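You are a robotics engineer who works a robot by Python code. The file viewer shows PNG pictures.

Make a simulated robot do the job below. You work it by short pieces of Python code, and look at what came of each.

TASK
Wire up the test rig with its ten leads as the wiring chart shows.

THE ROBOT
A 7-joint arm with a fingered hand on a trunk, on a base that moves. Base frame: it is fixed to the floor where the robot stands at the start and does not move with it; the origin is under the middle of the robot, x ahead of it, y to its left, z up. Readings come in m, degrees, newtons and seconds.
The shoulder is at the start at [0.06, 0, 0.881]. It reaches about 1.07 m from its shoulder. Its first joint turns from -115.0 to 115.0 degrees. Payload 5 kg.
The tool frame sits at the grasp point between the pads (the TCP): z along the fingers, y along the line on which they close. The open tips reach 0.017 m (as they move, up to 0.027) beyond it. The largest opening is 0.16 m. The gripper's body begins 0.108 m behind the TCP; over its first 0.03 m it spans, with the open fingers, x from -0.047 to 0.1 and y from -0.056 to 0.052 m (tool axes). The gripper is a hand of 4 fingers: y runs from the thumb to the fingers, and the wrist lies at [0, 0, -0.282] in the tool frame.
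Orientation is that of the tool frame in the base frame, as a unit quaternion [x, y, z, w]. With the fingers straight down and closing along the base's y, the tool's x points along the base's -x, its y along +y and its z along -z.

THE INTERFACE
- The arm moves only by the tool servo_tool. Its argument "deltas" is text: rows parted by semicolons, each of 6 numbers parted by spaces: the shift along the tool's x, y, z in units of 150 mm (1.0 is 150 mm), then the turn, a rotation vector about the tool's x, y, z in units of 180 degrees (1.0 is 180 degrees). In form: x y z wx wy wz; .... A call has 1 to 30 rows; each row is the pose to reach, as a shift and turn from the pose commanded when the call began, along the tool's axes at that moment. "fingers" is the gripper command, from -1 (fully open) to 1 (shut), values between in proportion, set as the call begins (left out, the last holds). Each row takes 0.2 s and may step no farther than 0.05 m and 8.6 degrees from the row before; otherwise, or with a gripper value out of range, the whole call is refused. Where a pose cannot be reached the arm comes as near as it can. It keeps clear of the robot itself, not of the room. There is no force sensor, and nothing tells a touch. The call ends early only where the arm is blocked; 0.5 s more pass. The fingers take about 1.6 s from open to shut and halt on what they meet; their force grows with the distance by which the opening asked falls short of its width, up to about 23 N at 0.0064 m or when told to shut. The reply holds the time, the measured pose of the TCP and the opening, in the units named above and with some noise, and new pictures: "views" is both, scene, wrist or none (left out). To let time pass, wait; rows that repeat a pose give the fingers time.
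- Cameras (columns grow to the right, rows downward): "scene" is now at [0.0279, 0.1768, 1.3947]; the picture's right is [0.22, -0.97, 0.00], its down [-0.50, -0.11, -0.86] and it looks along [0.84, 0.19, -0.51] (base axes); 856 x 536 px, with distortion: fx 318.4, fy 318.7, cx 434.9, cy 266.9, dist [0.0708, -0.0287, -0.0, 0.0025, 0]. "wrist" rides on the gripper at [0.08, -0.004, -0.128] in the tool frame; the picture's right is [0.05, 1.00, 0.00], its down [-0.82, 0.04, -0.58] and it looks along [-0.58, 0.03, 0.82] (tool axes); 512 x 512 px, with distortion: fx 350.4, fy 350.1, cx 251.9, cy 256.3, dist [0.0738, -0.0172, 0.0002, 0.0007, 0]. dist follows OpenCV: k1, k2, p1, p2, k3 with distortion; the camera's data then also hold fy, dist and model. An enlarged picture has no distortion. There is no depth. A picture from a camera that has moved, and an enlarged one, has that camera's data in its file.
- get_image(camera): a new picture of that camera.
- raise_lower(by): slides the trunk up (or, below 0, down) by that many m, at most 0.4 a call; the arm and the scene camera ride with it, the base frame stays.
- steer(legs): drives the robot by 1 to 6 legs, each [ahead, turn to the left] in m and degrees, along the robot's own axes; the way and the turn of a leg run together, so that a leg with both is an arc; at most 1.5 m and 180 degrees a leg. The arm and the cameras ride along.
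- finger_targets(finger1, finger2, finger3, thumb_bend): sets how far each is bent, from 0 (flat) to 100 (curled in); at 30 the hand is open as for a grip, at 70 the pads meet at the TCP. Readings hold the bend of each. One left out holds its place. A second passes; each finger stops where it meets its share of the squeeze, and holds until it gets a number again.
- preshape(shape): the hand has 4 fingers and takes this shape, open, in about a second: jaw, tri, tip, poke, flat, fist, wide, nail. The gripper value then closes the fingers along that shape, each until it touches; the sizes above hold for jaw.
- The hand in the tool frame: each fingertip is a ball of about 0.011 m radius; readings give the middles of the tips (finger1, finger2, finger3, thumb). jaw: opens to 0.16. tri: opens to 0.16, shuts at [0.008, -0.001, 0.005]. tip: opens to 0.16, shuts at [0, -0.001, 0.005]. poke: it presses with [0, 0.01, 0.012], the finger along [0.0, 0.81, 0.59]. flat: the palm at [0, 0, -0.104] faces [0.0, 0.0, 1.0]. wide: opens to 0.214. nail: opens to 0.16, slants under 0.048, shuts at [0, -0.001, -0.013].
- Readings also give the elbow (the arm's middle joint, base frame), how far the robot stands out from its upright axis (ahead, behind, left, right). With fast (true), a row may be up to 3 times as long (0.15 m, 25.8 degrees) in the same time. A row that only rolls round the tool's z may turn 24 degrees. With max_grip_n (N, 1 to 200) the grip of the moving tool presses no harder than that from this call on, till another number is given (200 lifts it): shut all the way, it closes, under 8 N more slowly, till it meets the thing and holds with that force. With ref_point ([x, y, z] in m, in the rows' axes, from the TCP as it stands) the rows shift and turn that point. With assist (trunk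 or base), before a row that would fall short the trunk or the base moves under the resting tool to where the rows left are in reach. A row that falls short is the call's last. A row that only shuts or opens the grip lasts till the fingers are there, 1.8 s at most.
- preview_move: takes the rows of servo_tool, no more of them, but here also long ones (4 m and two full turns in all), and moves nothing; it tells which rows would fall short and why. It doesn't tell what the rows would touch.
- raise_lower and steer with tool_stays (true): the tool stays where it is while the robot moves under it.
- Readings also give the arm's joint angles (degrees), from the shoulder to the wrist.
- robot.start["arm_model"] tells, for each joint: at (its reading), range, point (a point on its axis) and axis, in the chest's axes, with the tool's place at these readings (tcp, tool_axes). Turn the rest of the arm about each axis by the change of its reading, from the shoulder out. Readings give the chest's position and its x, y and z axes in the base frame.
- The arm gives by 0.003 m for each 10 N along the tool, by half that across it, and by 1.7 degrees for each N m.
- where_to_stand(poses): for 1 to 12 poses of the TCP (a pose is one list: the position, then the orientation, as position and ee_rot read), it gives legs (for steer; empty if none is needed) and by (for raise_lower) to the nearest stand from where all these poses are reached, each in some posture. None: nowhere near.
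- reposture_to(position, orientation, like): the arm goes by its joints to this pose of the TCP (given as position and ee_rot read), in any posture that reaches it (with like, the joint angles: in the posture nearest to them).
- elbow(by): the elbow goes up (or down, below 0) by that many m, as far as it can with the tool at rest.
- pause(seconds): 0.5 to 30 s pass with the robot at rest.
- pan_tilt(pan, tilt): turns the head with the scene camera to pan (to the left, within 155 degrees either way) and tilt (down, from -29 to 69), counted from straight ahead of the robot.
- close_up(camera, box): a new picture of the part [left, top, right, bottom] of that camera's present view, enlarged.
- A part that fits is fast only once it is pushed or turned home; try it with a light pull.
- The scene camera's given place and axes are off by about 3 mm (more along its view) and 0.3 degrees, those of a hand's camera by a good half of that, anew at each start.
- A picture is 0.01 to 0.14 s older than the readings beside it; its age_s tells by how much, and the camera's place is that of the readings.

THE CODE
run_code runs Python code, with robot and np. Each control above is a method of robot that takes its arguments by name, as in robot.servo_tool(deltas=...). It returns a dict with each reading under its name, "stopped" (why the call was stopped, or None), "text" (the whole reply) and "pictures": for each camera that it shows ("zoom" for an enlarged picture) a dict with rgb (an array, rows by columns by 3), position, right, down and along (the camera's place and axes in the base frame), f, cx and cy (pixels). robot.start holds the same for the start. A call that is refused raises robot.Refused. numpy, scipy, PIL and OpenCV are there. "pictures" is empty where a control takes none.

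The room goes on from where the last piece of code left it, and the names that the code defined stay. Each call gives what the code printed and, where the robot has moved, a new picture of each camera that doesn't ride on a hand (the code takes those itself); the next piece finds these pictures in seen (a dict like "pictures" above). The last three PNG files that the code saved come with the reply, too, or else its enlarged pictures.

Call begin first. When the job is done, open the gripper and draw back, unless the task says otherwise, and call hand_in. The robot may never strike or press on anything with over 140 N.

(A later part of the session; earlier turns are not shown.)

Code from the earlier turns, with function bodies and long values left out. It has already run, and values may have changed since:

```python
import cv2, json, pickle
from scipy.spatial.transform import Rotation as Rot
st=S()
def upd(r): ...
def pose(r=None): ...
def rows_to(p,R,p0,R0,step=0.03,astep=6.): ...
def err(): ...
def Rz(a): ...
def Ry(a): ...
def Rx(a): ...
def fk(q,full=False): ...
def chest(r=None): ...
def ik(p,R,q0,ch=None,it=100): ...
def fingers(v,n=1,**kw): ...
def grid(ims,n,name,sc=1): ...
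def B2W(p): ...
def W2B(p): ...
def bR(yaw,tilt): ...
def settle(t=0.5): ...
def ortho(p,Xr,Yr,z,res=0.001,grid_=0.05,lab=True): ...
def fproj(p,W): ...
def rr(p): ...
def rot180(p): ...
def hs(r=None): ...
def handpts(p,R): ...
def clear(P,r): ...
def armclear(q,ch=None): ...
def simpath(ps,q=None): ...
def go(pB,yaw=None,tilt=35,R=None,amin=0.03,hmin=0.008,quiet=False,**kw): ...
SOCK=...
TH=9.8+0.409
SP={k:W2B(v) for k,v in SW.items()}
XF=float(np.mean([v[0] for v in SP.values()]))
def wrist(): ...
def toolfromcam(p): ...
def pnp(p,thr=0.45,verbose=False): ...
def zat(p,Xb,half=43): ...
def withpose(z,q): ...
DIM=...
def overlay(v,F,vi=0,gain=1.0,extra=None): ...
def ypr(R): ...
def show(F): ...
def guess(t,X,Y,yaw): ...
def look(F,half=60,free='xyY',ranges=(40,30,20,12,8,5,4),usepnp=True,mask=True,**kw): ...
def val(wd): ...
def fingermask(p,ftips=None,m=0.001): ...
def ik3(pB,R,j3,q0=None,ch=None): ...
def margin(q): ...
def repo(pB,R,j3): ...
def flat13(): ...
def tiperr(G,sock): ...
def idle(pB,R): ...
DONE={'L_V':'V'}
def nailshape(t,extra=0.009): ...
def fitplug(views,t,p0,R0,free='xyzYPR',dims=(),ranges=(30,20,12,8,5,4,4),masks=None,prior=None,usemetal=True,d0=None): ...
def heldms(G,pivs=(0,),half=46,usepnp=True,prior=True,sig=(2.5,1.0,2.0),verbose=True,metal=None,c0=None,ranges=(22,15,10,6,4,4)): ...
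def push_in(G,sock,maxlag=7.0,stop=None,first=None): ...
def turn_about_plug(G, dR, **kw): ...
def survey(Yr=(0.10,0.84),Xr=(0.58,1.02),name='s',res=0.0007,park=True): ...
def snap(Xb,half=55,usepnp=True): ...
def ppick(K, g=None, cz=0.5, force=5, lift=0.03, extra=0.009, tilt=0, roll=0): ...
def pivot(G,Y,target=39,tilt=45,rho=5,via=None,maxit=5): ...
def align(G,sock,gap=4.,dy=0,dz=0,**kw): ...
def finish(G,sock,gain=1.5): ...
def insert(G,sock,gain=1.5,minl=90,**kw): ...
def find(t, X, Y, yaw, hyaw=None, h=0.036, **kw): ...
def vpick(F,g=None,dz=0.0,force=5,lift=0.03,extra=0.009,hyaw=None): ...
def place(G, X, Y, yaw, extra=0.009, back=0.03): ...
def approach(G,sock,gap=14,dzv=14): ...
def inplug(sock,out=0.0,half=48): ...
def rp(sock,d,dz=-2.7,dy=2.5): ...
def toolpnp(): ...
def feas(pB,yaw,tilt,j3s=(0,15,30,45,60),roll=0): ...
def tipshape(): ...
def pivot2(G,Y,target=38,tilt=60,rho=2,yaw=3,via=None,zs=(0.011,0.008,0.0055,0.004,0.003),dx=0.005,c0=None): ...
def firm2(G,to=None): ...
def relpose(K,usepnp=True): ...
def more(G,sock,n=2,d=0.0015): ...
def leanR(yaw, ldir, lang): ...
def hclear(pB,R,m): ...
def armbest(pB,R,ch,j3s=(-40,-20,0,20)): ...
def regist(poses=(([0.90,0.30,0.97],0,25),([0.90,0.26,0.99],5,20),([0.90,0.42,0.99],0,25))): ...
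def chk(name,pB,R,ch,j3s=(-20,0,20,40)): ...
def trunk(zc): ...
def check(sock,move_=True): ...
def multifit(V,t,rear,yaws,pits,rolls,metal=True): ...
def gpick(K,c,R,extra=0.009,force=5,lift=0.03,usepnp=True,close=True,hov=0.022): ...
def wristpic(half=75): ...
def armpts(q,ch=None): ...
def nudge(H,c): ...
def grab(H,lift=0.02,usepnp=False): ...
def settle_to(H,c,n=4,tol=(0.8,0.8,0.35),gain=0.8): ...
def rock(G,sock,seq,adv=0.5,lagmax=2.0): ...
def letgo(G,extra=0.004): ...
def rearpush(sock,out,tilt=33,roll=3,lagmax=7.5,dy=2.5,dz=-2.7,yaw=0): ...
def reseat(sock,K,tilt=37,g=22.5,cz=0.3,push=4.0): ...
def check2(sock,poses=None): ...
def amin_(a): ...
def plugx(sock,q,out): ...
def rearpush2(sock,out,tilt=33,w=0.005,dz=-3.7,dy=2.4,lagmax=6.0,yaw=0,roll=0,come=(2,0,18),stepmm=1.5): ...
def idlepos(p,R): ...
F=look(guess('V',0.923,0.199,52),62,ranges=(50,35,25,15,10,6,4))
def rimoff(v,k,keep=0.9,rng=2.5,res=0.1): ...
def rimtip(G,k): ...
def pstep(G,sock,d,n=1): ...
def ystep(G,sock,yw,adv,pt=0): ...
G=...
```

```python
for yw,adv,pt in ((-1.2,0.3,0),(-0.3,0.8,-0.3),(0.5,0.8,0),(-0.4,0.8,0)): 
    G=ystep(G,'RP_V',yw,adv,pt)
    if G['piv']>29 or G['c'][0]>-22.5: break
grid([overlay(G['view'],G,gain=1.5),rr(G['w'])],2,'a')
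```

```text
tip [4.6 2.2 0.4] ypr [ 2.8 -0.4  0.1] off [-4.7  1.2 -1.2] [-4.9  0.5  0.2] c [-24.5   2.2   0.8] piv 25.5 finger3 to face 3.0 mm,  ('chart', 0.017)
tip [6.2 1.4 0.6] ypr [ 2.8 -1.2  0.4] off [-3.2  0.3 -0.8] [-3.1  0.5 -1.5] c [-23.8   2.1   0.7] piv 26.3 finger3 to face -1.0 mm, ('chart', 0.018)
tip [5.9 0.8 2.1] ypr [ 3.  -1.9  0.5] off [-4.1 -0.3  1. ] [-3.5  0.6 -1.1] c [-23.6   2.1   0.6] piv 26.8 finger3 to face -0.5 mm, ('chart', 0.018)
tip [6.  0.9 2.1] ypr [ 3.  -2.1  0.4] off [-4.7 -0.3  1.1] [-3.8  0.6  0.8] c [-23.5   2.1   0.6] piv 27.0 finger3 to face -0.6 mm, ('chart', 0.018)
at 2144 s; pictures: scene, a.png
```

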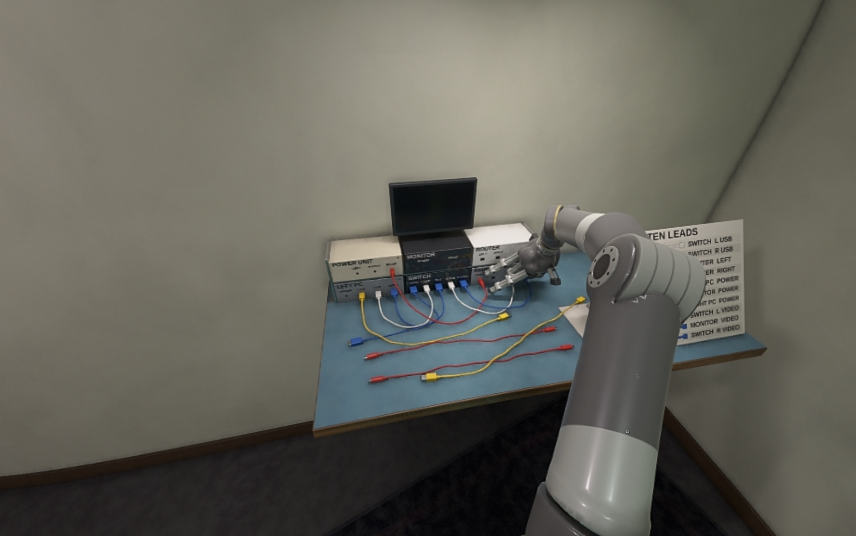

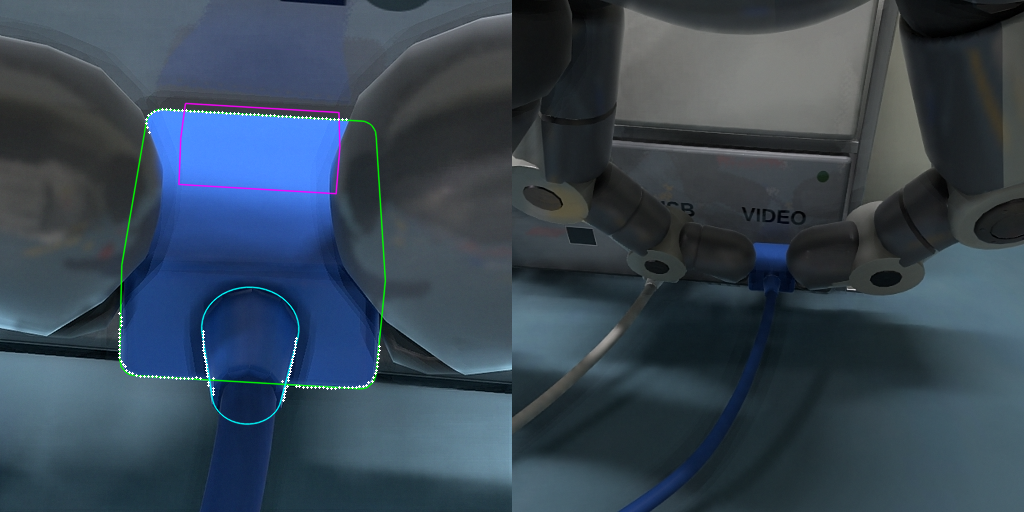

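```python
for yw,adv,pt in ((1.2,0,0.7),(-0.6,0,0)): 
    G=ystep(G,'RP_V',yw,adv,pt)
G=ystep(G,'RP_V',-1.2,G['off'][0]*0.8+0.5,0)
i0=overlay(G['view'],G,gain=1.5)
fingers(val(0.024),2,max_grip_n=200); flat13(); pp=W2B(st.cp); go(pp+[-0.008,0,0.018],step=0.005,hmin=-0.03,quiet=True)
go([0.945,0.19,0.925],4,10,hmin=-0.005,step=0.01); fingers(val(0.04),max_grip_n=200); flat13()
K=inplug('RP_V',2,50); grid([i0,overlay(K['view'],K,gain=1.5),rr(K['w'])],3,'a')
```

```text
tip [6.5 0.4 1. ] ypr [ 3.4 -1.2  0.4] off [-4.2 -0.5 -0.2] [-2.8  0.1 -0.9] c [-23.6   2.1   0.6] piv 26.7 finger3 to face 2.2 mm,  ('chart', 0.015)
tip [6.5 0.5 1.1] ypr [ 3.4 -1.2  0.4] off [-4.2 -0.7 -0.1] [-2.8 -0.2 -0.9] c [-23.6   2.1   0.6] piv 26.7 finger3 to face 2.1 mm,  ('chart', 0.015)
tip [7.5 1.5 1.8] ypr [ 2.2 -0.5  0.2] off [-0.4  0.6  0.2] [-0.6 -0.3 -1.5] c [-23.6   2.2   0.7] piv 26.3 finger3 to face -1.4 mm, ('chart', 0.016)
at [0.9453 0.1919 0.9244] q [  34.   50.   18.   50.  -35.   87. -141.] arm ('chart', 0.073) err [ 0.3  1.9 -0.6]
V front [0.9928 0.1869 0.8748] yaw,pitchup,roll [ 1.9 -0.3 -0.3] med 0.13 inl 220/220
RP_V front vs face mm [-0.5 -0.1  0.1]
at 2159 s; pictures: scene, a.png
```

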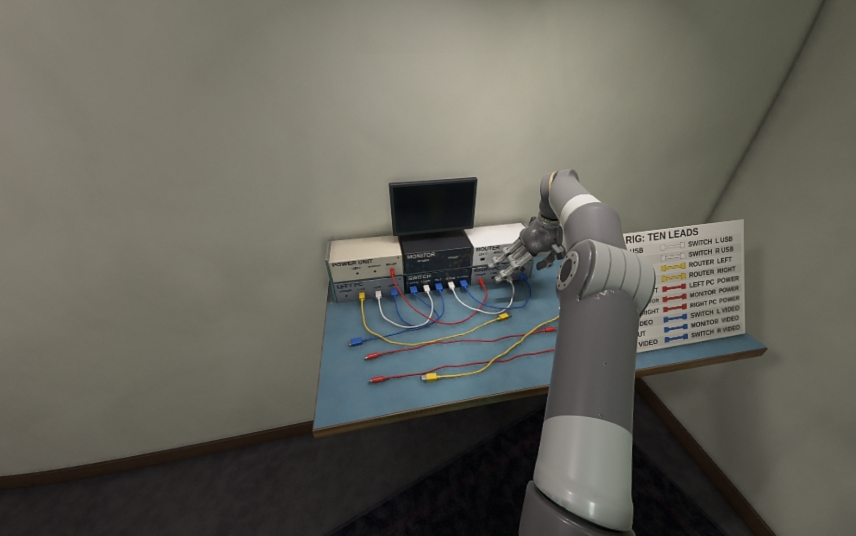

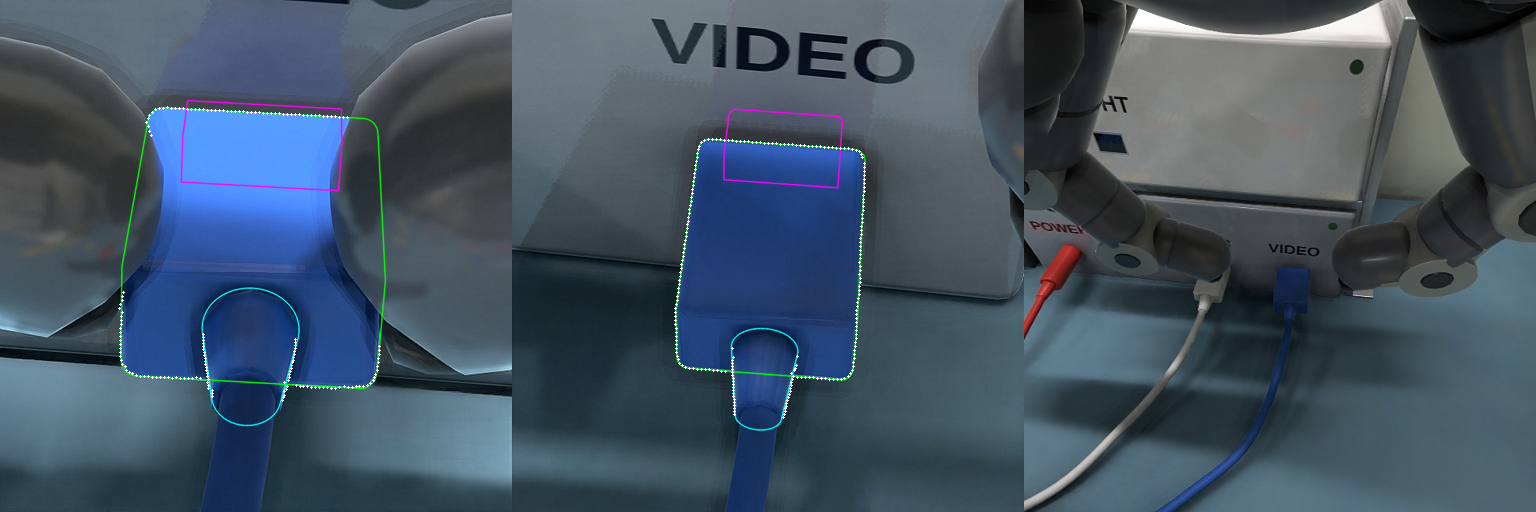

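```python
def avgtool(n=3):
    ts=[]
    for i in range(n):
        settle(0.5); w=wrist(); ts.append(W2B(toolfromcam(w)[0])); ts.append(W2B(pose()[0]))
    return np.mean(ts,0),w
def rearpush3(sock,out,tilt=22,roll=1,yaw=2,lagmax=6,dy=2.5,dz=-3.2,dmin=None,n=2):
    t=SOCK[sock][0]; L=DIM[t]['L']; Rr=bR(yaw,tilt)@Rx(roll); home=L+7.0; d=home+out+3.0
    fingers(val(0.012),max_grip_n=200); flat13()
    go(rp(sock,d+1,dz=18,dy=dy),R=Rr,step=0.008,hmin=-0.03); t_,_=avgtool(n); b=(t_-W2B(st.cp))*0.9
    go(rp(sock,d,dz,dy)-b,step=0.005,hmin=-0.03,quiet=True); fingers(val(0.002),2,max_grip_n=200); flat13(); hs(); ims=[]
    t0,w=avgtool(n); o0=(SP[sock][0]-t0[0])*1000-d; print('start',np.round((t0-SP[sock])*1000,1),armclear(st.r['joint angles']))
    while True:
        d-=2; go(rp(sock,d,dz,dy)-b,step=0.002,hmin=-0.03,quiet=True); t_,q=avgtool(n); a=(SP[sock][0]-t_[0])*1000; lag=a-d-o0
        print('  cmd %.1f tool'%d,np.round((t_-SP[sock])*1000,1),'lag %.1f'%lag,idle(t_,st.cR)[:24],armclear(st.r['joint angles']))
        ims.append(np.clip(rot180(withpose(zat(q,SP[sock]-[0.012,0,0],50),q))['rgb']*1.5,0,255).astype(np.uint8))
        if lag>lagmax or d<home-9 or (dmin and a<dmin): break
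    go(rp(sock,a+1,dz,dy)-b,step=0.003,hmin=-0.03,quiet=True); fingers(val(0.016),2,max_grip_n=200); flat13()
    go(rp(sock,a+4,dz=22),step=0.006,hmin=-0.03,quiet=True); return ims
ims=rearpush3('RP_V',1.2,tilt=20,lagmax=5,dmin=32.5)
go([0.945,0.19,0.925],4,10,hmin=-0.005,step=0.01); fingers(val(0.04),max_grip_n=200); flat13()
K=inplug('RP_V',0,50); grid(ims[-4:]+[overlay(K['view'],K,gain=1.5),rr(K['w'])],3,'a')
```

```text
at [0.9539 0.189  0.8922] q [  40.   45.   22.   67.  -25.   61. -130.] arm ('chart', 0.024) err [-0.2 -0.4 -0.5]
w 0.1225 bend [2.0, 76.0, 0.0, 87.0] [[0.0301, 0.1231, -0.0128], [0.0006, 0.0065, -0.012], [-0.03, 0.1259, -0.0165], [-0.0004, -0.0112, -0.0147]]
start [-37.4   3.   -3.9] ('chart', 0.025)
  cmd 36.2 tool [-36.3   2.4  -2.9] lag 0.8 finger3 to face 6.9 mm,  ('chart', 0.027)
  cmd 34.2 tool [-34.2   3.   -4. ] lag 0.7 finger3 to face 4.8 mm,  ('chart', 0.028)
  cmd 32.2 tool [-34.1   1.4  -3.7] lag 2.7 finger3 to face 4.8 mm,  ('chart', 0.027)
  cmd 30.2 tool [-34.5   1.6  -3.8] lag 5.1 finger3 to face 5.1 mm,  ('chart', 0.029)
at [0.9448 0.1903 0.9248] q [  34.   50.   18.   50.  -35.   87. -141.] arm ('chart', 0.071) err [-0.2  0.3 -0.2]
V front [0.9927 0.1868 0.8747] yaw,pitchup,roll [2.9 0.2 0.9] med 0.12 inl 217/218
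RP_V front vs face mm [-0.7 -0.1 -0. ]
at 2186 s; pictures: scene, a.png
```

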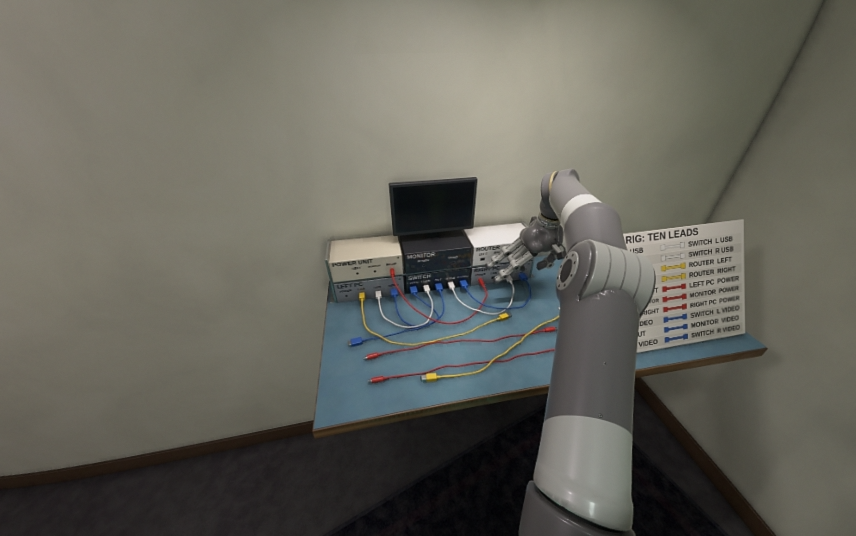

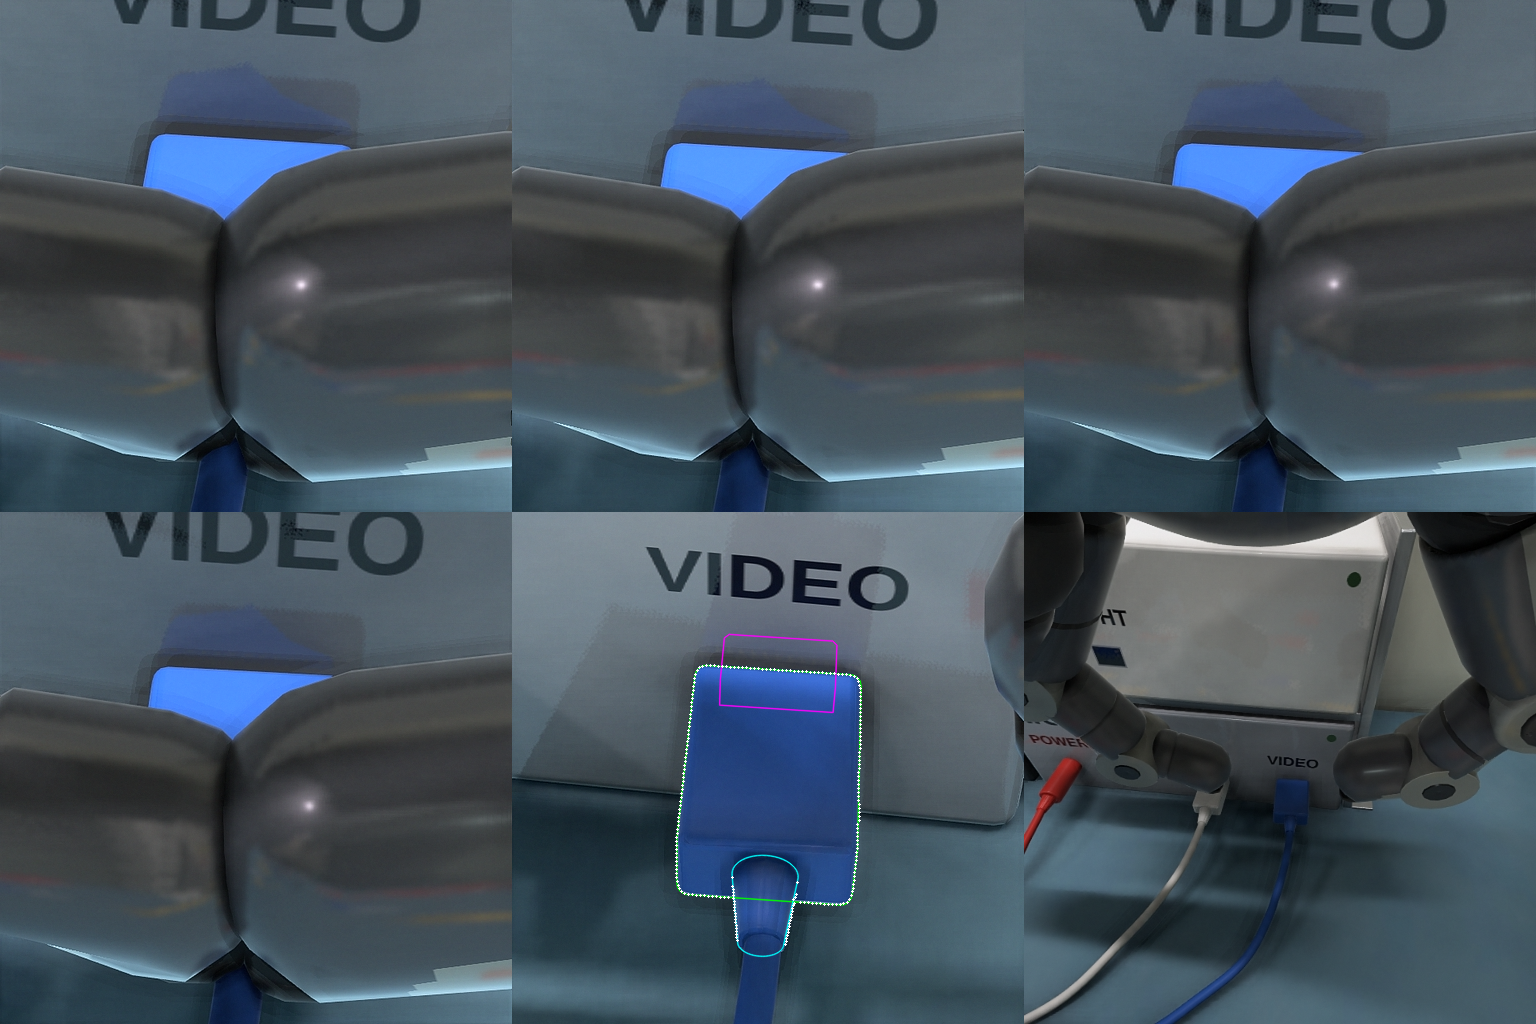

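```python
amin_(0.03)
fingers(val(0.07),max_grip_n=200); flat13()
V=[];VU=[]
for pB,yw,tl in (([0.925,0.235,0.955],-5,12),([0.915,0.26,0.95],-25,15),([0.915,0.225,0.945],15,15)):
    go(pB,yw,tl,quiet=True,hmin=0.001); settle(); w=wrist(); q,n,x=pnp(w,verbose=True)
    for L_,k in ((V,'RP_V'),(VU,'RP_U')):
        z=rot180(withpose(zat(q,SP[k]-[0.013,0,0],43),q)); z['raw']=q; z['mask']=fingermask(z); L_.append(z)
ims=[]
for L_,k in ((V,'RP_V'),(VU,'RP_U')):
    t=SOCK[k][0]; K=fitplug(L_,t,B2W(SP[k]),Rz(TH),free='xyzYPR',ranges=(15,10,6,4,4),masks=[v['mask'] for v in L_],usemetal=False); show(K); print(k,np.round((W2B(K['p'])-SP[k])*1000,1)); ims+=[overlay(v,K,i,1.4) for i,v in enumerate(L_)]
grid(ims,3,'a')
```

```text
['R_R', 'RP_L'] [ 0.4439 -1.1315  0.4935  0.0115 -0.0046 -0.0088] [-0.6  0.2  0.6 -0.1]
Traceback (most recent call last):
  File "code240", line 5, in <module>
    go(pB,yw,tl,quiet=True,hmin=0.001); settle(); w=wrist(); q,n,x=pnp(w,verbose=True)
    ~~^^^^^^^^^^^^^^^^^^^^^^^^^^^^^^^^
  File "code28", line 15, in go
    raise RuntimeError(f'path refused: ikerr {e:.3f} arm {a} hand {h} q {q.round(0)}')
RuntimeError: path refused: ikerr 0.000 arm ('chart', 0.094) hand ('rig', -0.007) q [ 28.  33.  13.  74. -29.  69. -98.]
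at 2190 s; pictures: scene, 3595_zoom.png, 3596_zoom.png
```

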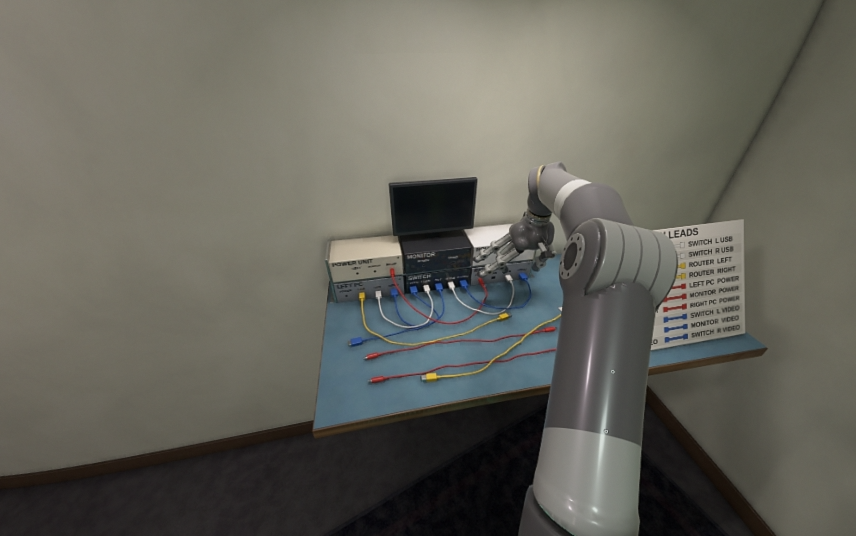

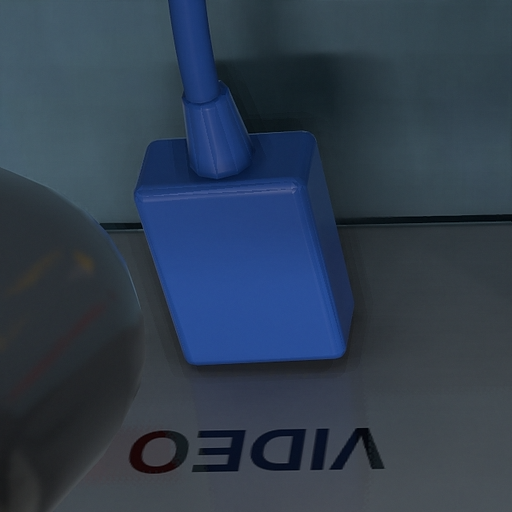

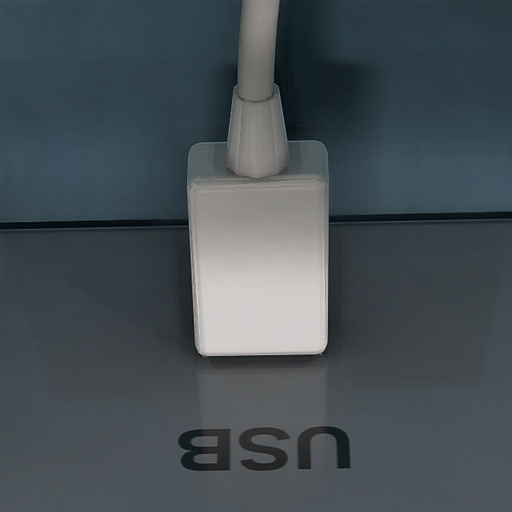

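```python
go([0.88,0.33,1.06],0,25,step=0.02); go([0.87,0.42,1.10],0,38,step=0.02)
fingers(val(0.15),max_grip_n=200); flat13()
R0=bR(0,38)
for a in (60,120,180): go([0.87,0.42,1.10],R=R0@Rz(a),astep=8)
RD=R0@Rz(180); camt=np.array([0.08,-0.004,-0.128])
print(W2B(RD@camt), W2B(RD@np.array([-0.58,0.03,0.82])))
for Y in (0.22,0.3,0.45,0.6,0.72):
    p=np.array([XF-0.012,Y,1.06]); p[0]-=W2B(RD@camt)[0]
    q,e,a,h=simpath(rows_to(B2W(p),RD,st.cp,st.cR,0.02,3)); print(p,q.round(0),round(e,4),a,h)
```

```text
at [0.8806 0.3319 1.058 ] q [  39.   16.   25.   87.  -17.   63. -123.] arm ('chart', 0.184) err [ 0.6  1.9 -2. ]
at [0.869  0.4204 1.0988] q [  38.    3.   28.  102.   -4.   44. -116.] arm ('mon', 0.267) err [-1.   0.4 -1.2]
at [0.8693 0.4199 1.0983] q [ 34.   3.  24. 102.  -3.  44. -57.] arm ('mon', 0.267) err [-0.7 -0.1 -1.7]
at [0.869  0.4201 1.0987] q [ 31.   3.  21. 102.  -3.  44.   3.] arm ('mon', 0.267) err [-1.   0.1 -1.3]
at [0.8691 0.4202 1.0989] q [ 28.   3.  17. 102.  -2.  44.  62.] arm ('mon', 0.268) err [-0.9  0.2 -1.1]
[-0.0158  0.004   0.1501] [ 0.0478 -0.03   -1.0033]
[0.9971 0.22   1.06  ] [35. 33. 14. 66. -4. 56. 45.] 0.0 ('chart', 0.106) ('rig', 0.042)
[0.9971 0.3    1.06  ] [30. 27. 15. 75. -6. 50. 54.] 0.0 ('mon', 0.141) ('rig', 0.042)
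[0.9971 0.45   1.06  ] [ 18.  22.  17.  83. -17.  45.  77.] 0.0 ('mon', 0.137) ('mon', 0.035)
[0.9971 0.6    1.06  ] [  3.  23.  17.  81. -33.  47. 100.] 0.0 ('mon', 0.137) ('mon', 0.032)
[0.9971 0.72   1.06  ] [ -8.  28.  18.  74. -45.  55. 113.] 0.0 ('mon', 0.168) ('mon', 0.032)
at 2202 s; pictures: scene
```

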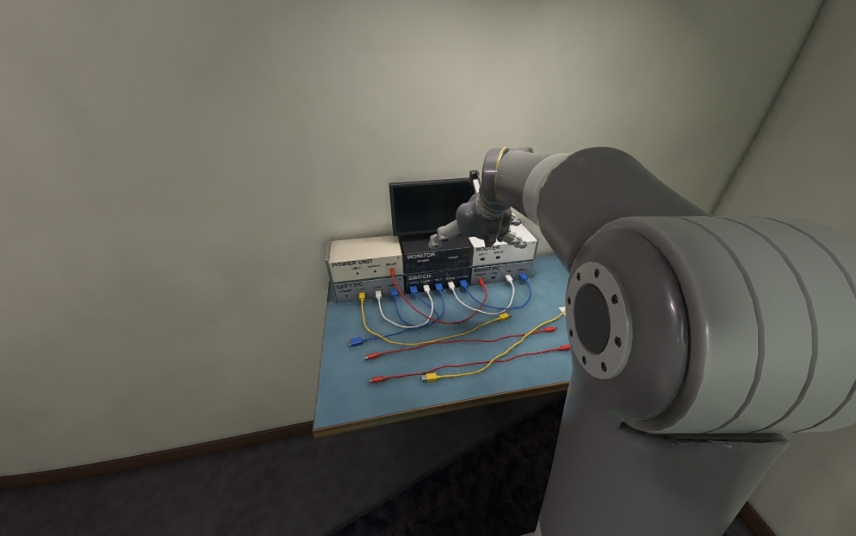

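```python
def gapview(keys,Ys,dx=0.014,z=1.045,half=None):
    out={}
    for Y in Ys:
        p=np.array([XF-dx,Y,z]); p[0]-=W2B(RD@camt)[0]; go(p,R=RD,quiet=True,step=0.02); settle(1.0); w=wrist()
        for k in keys:
            if min(Ys,key=lambda y:abs(y-SP[k][1]))==Y:
                v=withpose(zat(w,SP[k]-[0.008,0,0],43),w); L=0.02
                im=ortho(v,(XF-0.036,XF+0.008),(SP[k][1]-0.018,SP[k][1]+0.018),SP[k][2]+DIM[SOCK[k][0]]['H']/2000,0.0001,None) if False else None
                out[k]=v
    return out
def gapim(v,k,res=0.00012,gain=1.6):
    xs=np.arange(XF+0.008,XF-0.040,-res); ys=np.arange(SP[k][1]+0.018,SP[k][1]-0.018,-res); X_,Y_=np.meshgrid(xs,ys,indexing='ij')
    P=np.stack([X_.ravel(),Y_.ravel(),np.full(X_.size,SP[k][2])],1)@Rz(TH).T; uv=fproj(v,P).reshape(*X_.shape,2).astype(np.float32)
    im=np.clip(cv2.remap(v['rgb'],uv[...,0],uv[...,1],cv2.INTER_CUBIC)*float(gain),0,255).astype(np.uint8); cv2.putText(im,k,(4,18),0,0.6,(255,255,0),1,cv2.LINE_AA); return im
keys=['L_L','L_U','L_V','PU_R','S_LV','S_LU','S_O','S_RU','S_RV','RP_P','RP_U','RP_V']
GV=gapview(keys,[0.215,0.36,0.49,0.655]); grid([gapim(GV[k],k) for k in keys],6,'a')
```

```text
at 2215 s; pictures: scene, a.png
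```

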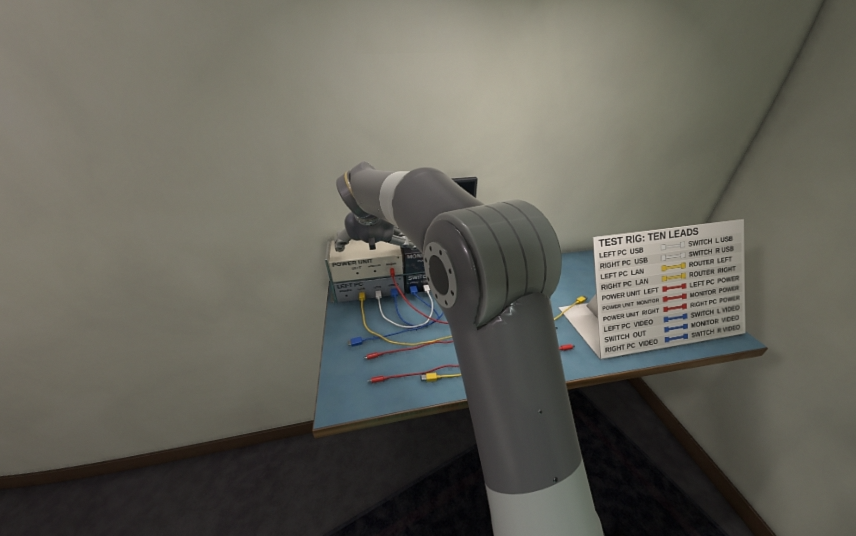

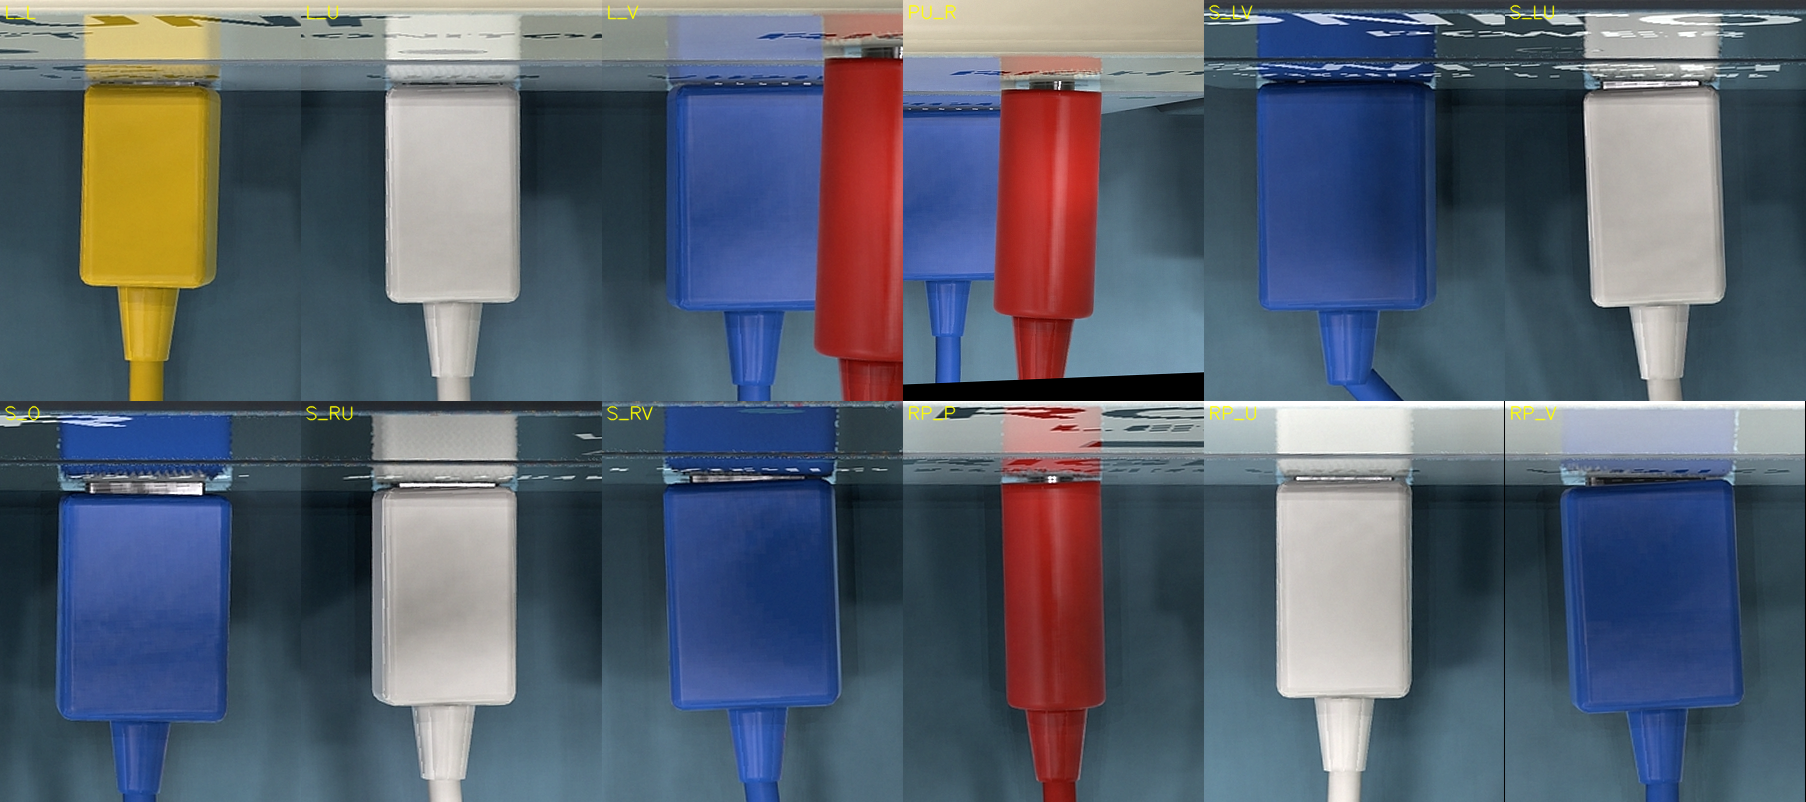

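```python
DONE['RP_V']='V'
go([0.87,0.45,1.10],R=RD)
for a in (120,60,0): go([0.87,0.45,1.10],R=R0@Rz(a),astep=8,quiet=True)
survey()
```

```text
at [0.8712 0.451  1.0988] q [ 11.   2.   4. 103.  -4.  44.  67.] arm ('mon', 0.267) err [ 1.2  1.  -1.2]
Traceback (most recent call last):
  File "code243", line 4, in <module>
    survey()
    ~~~~~~^^
  File "code82", line 5, in survey
    lift_to(1.03); go([0.74,0.40,1.12],0,15,quiet=True); go([0.66,0.14,1.23],-30,15,quiet=True)
                   ~~^^^^^^^^^^^^^^^^^^^^^^^^^^^^^^^^^^
  File "code28", line 15, in go
    raise RuntimeError(f'path refused: ikerr {e:.3f} arm {a} hand {h} q {q.round(0)}')
RuntimeError: path refused: ikerr 0.020 arm ('mon', 0.272) hand ('chart', 0.133) q [ 33. -18.   4. 127.  41.  45.   6.]
at 2224 s; pictures: scene
```

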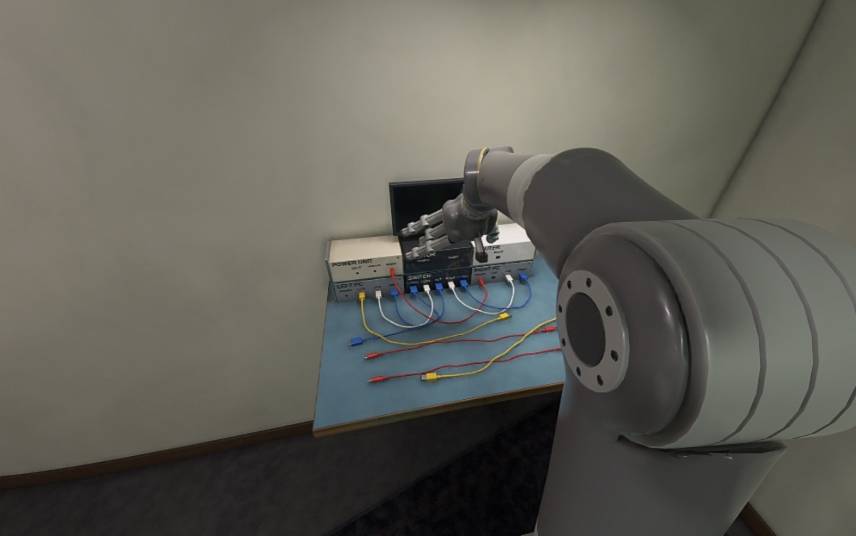

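```python
print(W2B(st.cp),np.round(st.r['joint angles']),W2B(chest()[0]))
ch=chest()
for nm,p,R in (('hover',[0.70,0.52,1.0],bR(60,20)),('look',[0.676,0.555,0.90],bR(88,25)),('pick',[0.676,0.548,0.858],bR(88,35)),('left',[0.70,0.74,0.93],bR(70,30)),('mid',[0.85,0.45,0.98],bR(20,35))):
    chk(nm,p,R,ch,(20,60,80,100,120))
```

```text
[0.87 0.45 1.1 ] [  15.    2.    8.  103.   -5.   44. -112.] [0.1986 0.505  0.9975]
hover  | 20: j4 124 j5 33 j6 87 j7 -66 ch189 | 60: j4 124 j5 30 j6 80 j7 -60 ch191 | 80: j4 124 j5 24 j6 69 j7 -47 ch196 | 100: j4 124 j5 33 j6 115 j7 -88 ch187 | 120: j4 124 j5 34 j6 100 j7 -77 ch187 hand-chart 0.221
look  | 20: j4 115 j5 16 j6 93 j7 -85 ta98 | 60: j4 115 j5 1 j6 77 j7 -58 ta98 | 80: j4 115 j5 -23 j6 72 j7 -31 ta98 | 100: j4 115 j5 -61 j6 85 j7 -5 ta98 | 120: j4 115 j5 11 j6 145 j7 -136 ta98 hand-chart 0.185
pick  | 20: j4 113 j5 17 j6 96 j7 -94 ta24 | 60: j4 113 j5 -3 j6 75 j7 -60 ta24 | 80: j4 113 j5 -34 j6 74 j7 -30 ta24 | 100: j4 113 j5 -71 j6 92 j7 -10 ta6 | 120: j4 113 j5 -98 j6 116 j7 -7 ta-31 hand-chart 0.16
left  | 20: j4 132 j5 64 j6 71 j7 -80 ta112 | 60: j4 132 j5 60 j6 50 j7 -69 ta112 | 80: j4 132 j5 37 j6 27 j7 -41 ta112 | 100: j4 132 j5 -77 j6 41 j7 51 ta103 | 120: j4 132 j5 -111 j6 82 j7 47 ta4 hand-chart 0.371
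mid  | 20: j4 130 j5 93 j6 59 j7 -78 ta146 | 60: j4 130 j5 96 j6 42 j7 -80 ta146 | 80: j4 130 j5 106 j6 19 j7 -89 ta146 | 100: j4 130 j5 -115 j6 29 j7 104 ta146 | 120: j4 130 j5 91 j6 85 j7 -77 ta146 hand-chart 0.194
at 2224 s; pictures: none, as the robot has not moved
```

```python
c,C=chest(); pp,RR=fk(np.array(st.r['joint angles'])); print(W2B(C@pp+c),W2B(pose()[0]),np.degrees(Rot.from_matrix(C@RR@pose()[1].T).as_rotvec()))
```

```text
[0.8714 0.4499 1.0932] [0.8711 0.4499 1.0996] [ 0.1296 -0.1657 -0.0853]
at 2224 s; pictures: none, as the robot has not moved
```

```python
import types
used={}
def names(co):
    s=set(co.co_names)
    for c_ in co.co_consts:
        if isinstance(c_,types.CodeType): s|=names(c_)
    return s
for n_,f_ in list(globals().items()):
    if isinstance(f_,types.FunctionType) and f_.__globals__ is globals():
        for g_ in names(f_.__code__):
            if g_ in globals() and not callable(globals()[g_]) and not isinstance(globals()[g_],types.ModuleType): used.setdefault(g_,[]).append(n_)
for g_,l_ in used.items(): print(g_,l_[:6])
```

```text
r ['upd', 'pose', 'chest', 'base', 'settle', 'hs']
st ['upd', 'pose', 'sync', 'run_rows', 'move', 'preview']
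robot ['run_rows', 'preview', 'wrist', 'zoom', 'fingers', 'scene']
RD ['toolR', 'gapview']
A_pt ['fk']
A_at ['fk']
A_ax ['fk']
A_R ['fk']
A_tcp ['fk']
A_rng ['ik', 'margin']
TH ['B2W', 'W2B', 'bR', 'ortho', 'faceview', 'fitplug']
w ['zw']
x ['fitdims', 'pnp', 'fitplug', 'wrist_sols', 'ik3']
ZT ['obst', 'guess', 'idle', 'survey', 'drag', 'topview']
XF ['obst', 'faceview', 'unpack', 'idle', 'pivot', 'firm']
HAND ['handpts']
SD ['stempl', 'rimoff']
SP ['detsock', 'unpack', 'tool_for', 'tiperr', 'approach', 'check']
SOCK ['detsock', 'pnp', 'inplug', 'rearpush', 'check2', 'plugx']
keys ['unpack']
CV ['resid']
OB ['resid']
dt_ ['fixw']
dr_ ['fixw']
CR ['toolfromcam']
CT ['toolfromcam']
SW ['pnp']
_an ['ring']
_sg ['parts']
_s ['parts']
DIM ['parts', 'fitplug', 'guess', 'vpick', 'tool_for', 'tiperr']
TILT ['grasp_tcp', 'hover']
ZG ['grasp_tcp']
ZV ['vpick']
GG ['vpick', 'canon', 'ppick']
ZR ['pivot', 'pivot2']
G ['insert']
DONE ['insert']
HM ['hclear']
GD ['amin_']
camt ['gapview']
at 2224 s; pictures: none, as the robot has not moved
```

```python
RD=np.diag([-1.,1,-1]); RDOWN=bR(0,38)@Rz(180); print(np.abs(bR(0,38)-st.cR).max())
def gapview(ks,Ys,dx=0.014,z=1.045):
    out={}
    for Y in Ys:
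        p=np.array([XF-dx,Y,z]); p[0]-=W2B(RDOWN@np.array([0.08,-0.004,-0.128]))[0]; go(p,R=RDOWN,quiet=True,step=0.02); settle(1.0); w=wrist()
        for k in ks:
            if min(Ys,key=lambda y:abs(y-SP[k][1]))==Y: out[k]=withpose(zat(w,SP[k]-[0.008,0,0],43),w)
    return out
for nm,p,R in (('hover',[0.70,0.52,1.0],bR(60,20)),('look',[0.676,0.555,0.90],bR(88,25)),('pick',[0.676,0.548,0.858],bR(88,35)),('left',[0.70,0.74,0.93],bR(70,30)),('mid',[0.85,0.45,0.98],bR(20,35))):
    chk(nm,p,R,chest(),(20,60,80,100,120))
```

```text
1.1102230246251565e-15
hover  | 20: j4 115 j5 1 j6 73 j7 169 ta293 | 60: j4 115 j5 5 j6 75 j7 164 ta293 | none | none | 120: j4 115 j5 -90 j6 106 j7 -131 ch267 hand-chart 0.277
look  | 20: j4 121 j5 8 j6 67 j7 139 ta186 | 60: j4 121 j5 0 j6 63 j7 149 ta186 | 80: j4 121 j5 -16 j6 61 j7 166 ta186 | 100: j4 121 j5 -63 j6 77 j7 -160 ta186 | 120: j4 121 j5 -109 j6 120 j7 -157 ta108 hand-chart 0.262
pick  | 20: j4 123 j5 17 j6 65 j7 125 ta127 | 60: j4 123 j5 1 j6 57 j7 145 ta127 | 80: j4 123 j5 -26 j6 56 j7 171 ta127 | 100: j4 123 j5 -75 j6 80 j7 -160 ta127 | 120: j4 123 j5 31 j6 88 j7 99 ta127 hand-chart 0.238
left  | 20: j4 122 j5 23 j6 48 j7 177 ta209 | 60: j4 122 j5 16 j6 45 j7 -175 ta209 | 80: j4 122 j5 1 j6 41 j7 -160 ta209 | 100: j4 122 j5 -63 j6 55 j7 -112 ta209 | 120: j4 122 j5 -115 j6 106 j7 -112 ta67 hand-chart 0.449
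mid  | 20: j4 111 j5 18 j6 39 j7 -153 ch237 | 60: j4 111 j5 1 j6 36 j7 -138 ch234 | 80: j4 111 j5 -27 j6 37 j7 -115 ch233 | 100: j4 111 j5 -79 j6 60 j7 -88 ch233 | 120: j4 111 j5 38 j6 49 j7 -173 ch239 hand-chart 0.222
at 2224 s; pictures: none, as the robot has not moved
```

```python
go([0.76,0.52,1.04],10,25,step=0.02)
repo([0.68,0.55,0.98],bR(86,28),100)
nailshape('L',0.012); flat13()
go([0.677,0.548,0.895],88,30,hmin=-0.005,step=0.015)
F=look(guess('L',0.6764,0.567,88),66,ranges=(50,35,25,15,10,6,4),usepnp=False); grid([overlay(F['view'],F,gain=1.2),rr(F['w'])],2,'a')
```

```text
at [0.7596 0.5206 1.0394] q [  11.   -6.   10.  115.   -7.   54. -119.] arm ('table', 0.31) err [-0.4  0.6 -0.6]
target [  86.   41.  100.  115.  -37.   76. -178.] -6.181000197172494 ('table', 0.262)
path clear 0.184 0.012
Traceback (most recent call last):
  File "code248", line 2, in <module>
    repo([0.68,0.55,0.98],bR(86,28),100)
    ~~~~^^^^^^^^^^^^^^^^^^^^^^^^^^^^^^^^
  File "code51", line 7, in repo
    print('path clear',wa,wh); assert wa>0.04 and wh>0.03
                                      ^^^^^^^^^^^^^^^^^^^
AssertionError
at 2226 s; pictures: scene
```

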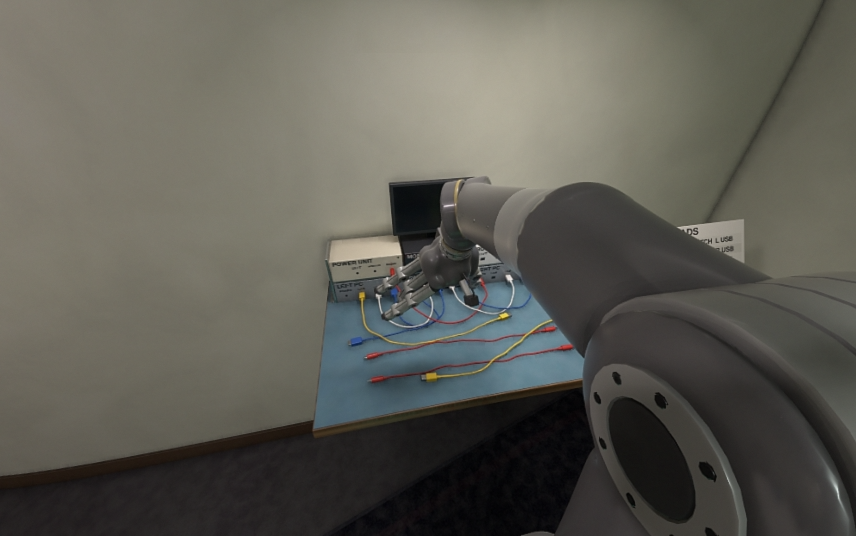

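```python
def pathchk(q1,q0=None):
    q0=np.array(st.r['joint angles'] if q0 is None else q0); c,C=chest(); wa=9; wh=9
    for s in np.linspace(0,1,15):
        qq=q0+(q1-q0)*s; wa=min(wa,armclear(qq)[1]); pp,RR=fk(qq); wh=min(wh,min(clear(*handpts(C@pp+c,C@RR)).values()))
    return round(wa,3),round(wh,3)
qa=ik3([0.72,0.54,1.02],bR(35,25),65); print(qa,margin(qa),pathchk(qa))
for j3 in (100,108):
  for z,yw in ((0.96,70),(0.94,80)):
    qb=ik3([0.68,0.55,z],bR(yw,30),j3); print(j3,z,yw,None if qb is None else (qb.round(0),margin(qb),pathchk(qb,qa)))
```

```text
[ 92.1332 -32.2843  65.     119.1884  30.3362  84.8771 165.7541] -14.284338927259057 (0.306, 0.15)
100 0.96 70 None
100 0.94 80 (array([  87.,   49.,  100.,  121.,  -43.,   68., -165.]), 7.245577413478031, (0.216, 0.052))
108 0.96 70 (array([118.,   6., 108., 124.,  11.,  66., 156.]), -6.391077068163327, (0.228, 0.074))
108 0.94 80 (array([  81.,   68.,  108.,  121.,  -68.,   81., -152.]), 20.497143021652704, (0.216, 0.041))
at 2226 s; pictures: none, as the robot has not moved
```

```python
def repoq(q):
    c,C=chest(); pp,RR=fk(q); p=C@pp+c; R=C@RR; wa,wh=pathchk(q); print('to',W2B(p),q.round(0),margin(q),wa,wh); assert wa>0.04 and wh>0.04 and margin(q)>3
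    r=upd(robot.reposture_to(position=[float(x) for x in p],orientation=[float(x) for x in Rot.from_matrix(R).as_quat()],like=[float(x) for x in q]))
    st.cp,st.cR=p,R; print('   at',W2B(pose()[0]),'q',np.round(r['joint angles']),np.round(err()[0],1)); return r
def repo2(pB,R,j3,zmid=1.02,q0=None):
    qb=ik3(pB,R,j3,q0=q0); qc=np.array(st.r['joint angles']); qm=(qb+qc)/2; c,C=chest(); pp,RR=fk(qm); p=C@pp+c; p[2]=max(p[2],zmid); qm,_=ik(p,C@RR,qm)
    assert margin(qb)>3 and min(pathchk(qb,qm))>0.04, (qb,pathchk(qb,qm))
    repoq(qm); repoq(qb); go(pB,R=R,quiet=True)
repo2([0.68,0.55,0.95],bR(80,30),104,q0=np.array([84,58,104,121,-55,75,-158.]))
nailshape('L',0.012); flat13()
go([0.677,0.548,0.895],88,30,hmin=-0.005,step=0.015)
F=look(guess('L',0.6764,0.567,88),66,ranges=(50,35,25,15,10,6,4),usepnp=False); grid([overlay(F['view'],F,gain=1.2),rr(F['w'])],2,'a')
```

```text
to [0.6795 0.5579 1.02  ] [  61.    9.   68.  103.  -26.   95. -159.] 12.857100402394792 0.295 0.129
   at [0.6785 0.5577 1.0202] q [  58.    9.   64.  104.  -25.   93. -160.] [-1.  -0.4  0.2]
to [0.6798 0.5499 0.9499] [  85.   56.  104.  121.  -52.   73. -159.] 12.864377325944304 0.218 0.054
   at [0.6802 0.5491 0.9491] q [  84.   56.  103.  121.  -52.   72. -159.] [ 0.5 -0.7 -0.8]
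at [0.6776 0.5485 0.8949] q [  80.   60.   96.  122.  -56.   71. -166.] arm ('table', 0.167) err [ 0.6  0.5 -0.1]
L front [0.6762 0.5664 0.8572] yaw,pitchup,roll [84.3 -0.   0. ] med 0.33 inl 208/209
at 2238 s; pictures: scene, a.png
```

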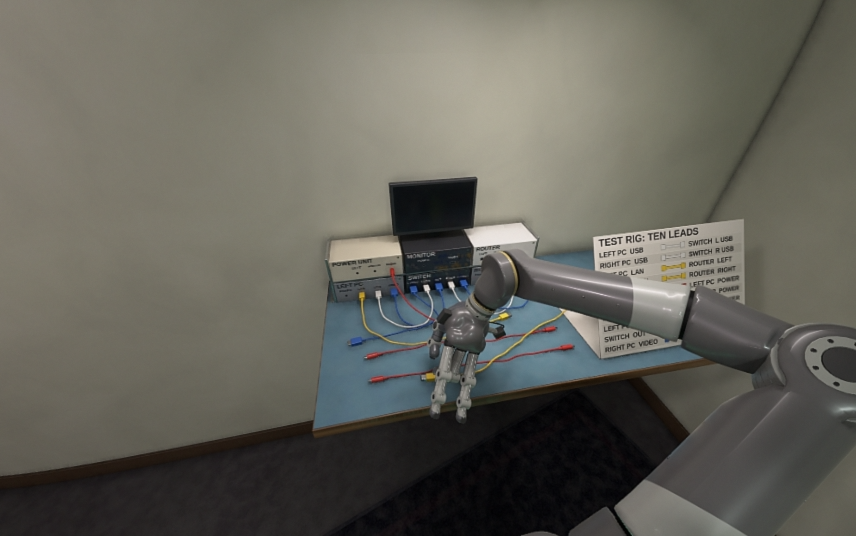

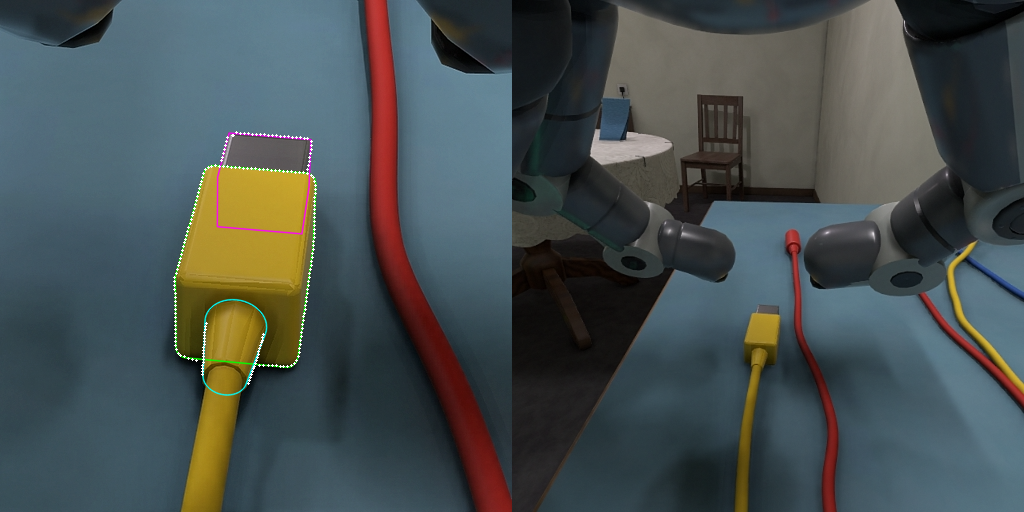

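```python
cL=(-19.8,2.4,0.8)
H=gpick(F,cL,bR(84.3,36),usepnp=False,close=False); H=settle_to(H,cL); print(np.round(st.r['joint angles'])); grid([overlay(H['view'],H,gain=1.2),rr(H['w'])],2,'a')
```

```text
grasp err [ 1.3 -0.4  0.4] 0
  grasp err [ 0.3 -0.8 -0.8] 0
ypr [84.4 -0.3 -0. ] inl 182/182 c [-19.6   3.    0.1] piv 36.2 side 0.0 roll -0.1 off [-0.4 -0.3 -1.3] pnp 0
ypr [84.4 -0.2  0. ] inl 183/183 c [-19.6   3.    0.1] piv 36.1 side 0.0 roll -0.1 off [-0.9 -0.1 -1.9] pnp 0
ypr [84.5 -0.1  0. ] inl 183/183 c [-19.7   2.    1. ] piv 36.1 side 0.0 roll -0.1 off [-0.1  0.   0.2] pnp 0
[  84.   66.   92.  126.  -56.   63. -164.]
at 2246 s; pictures: scene, a.png
```

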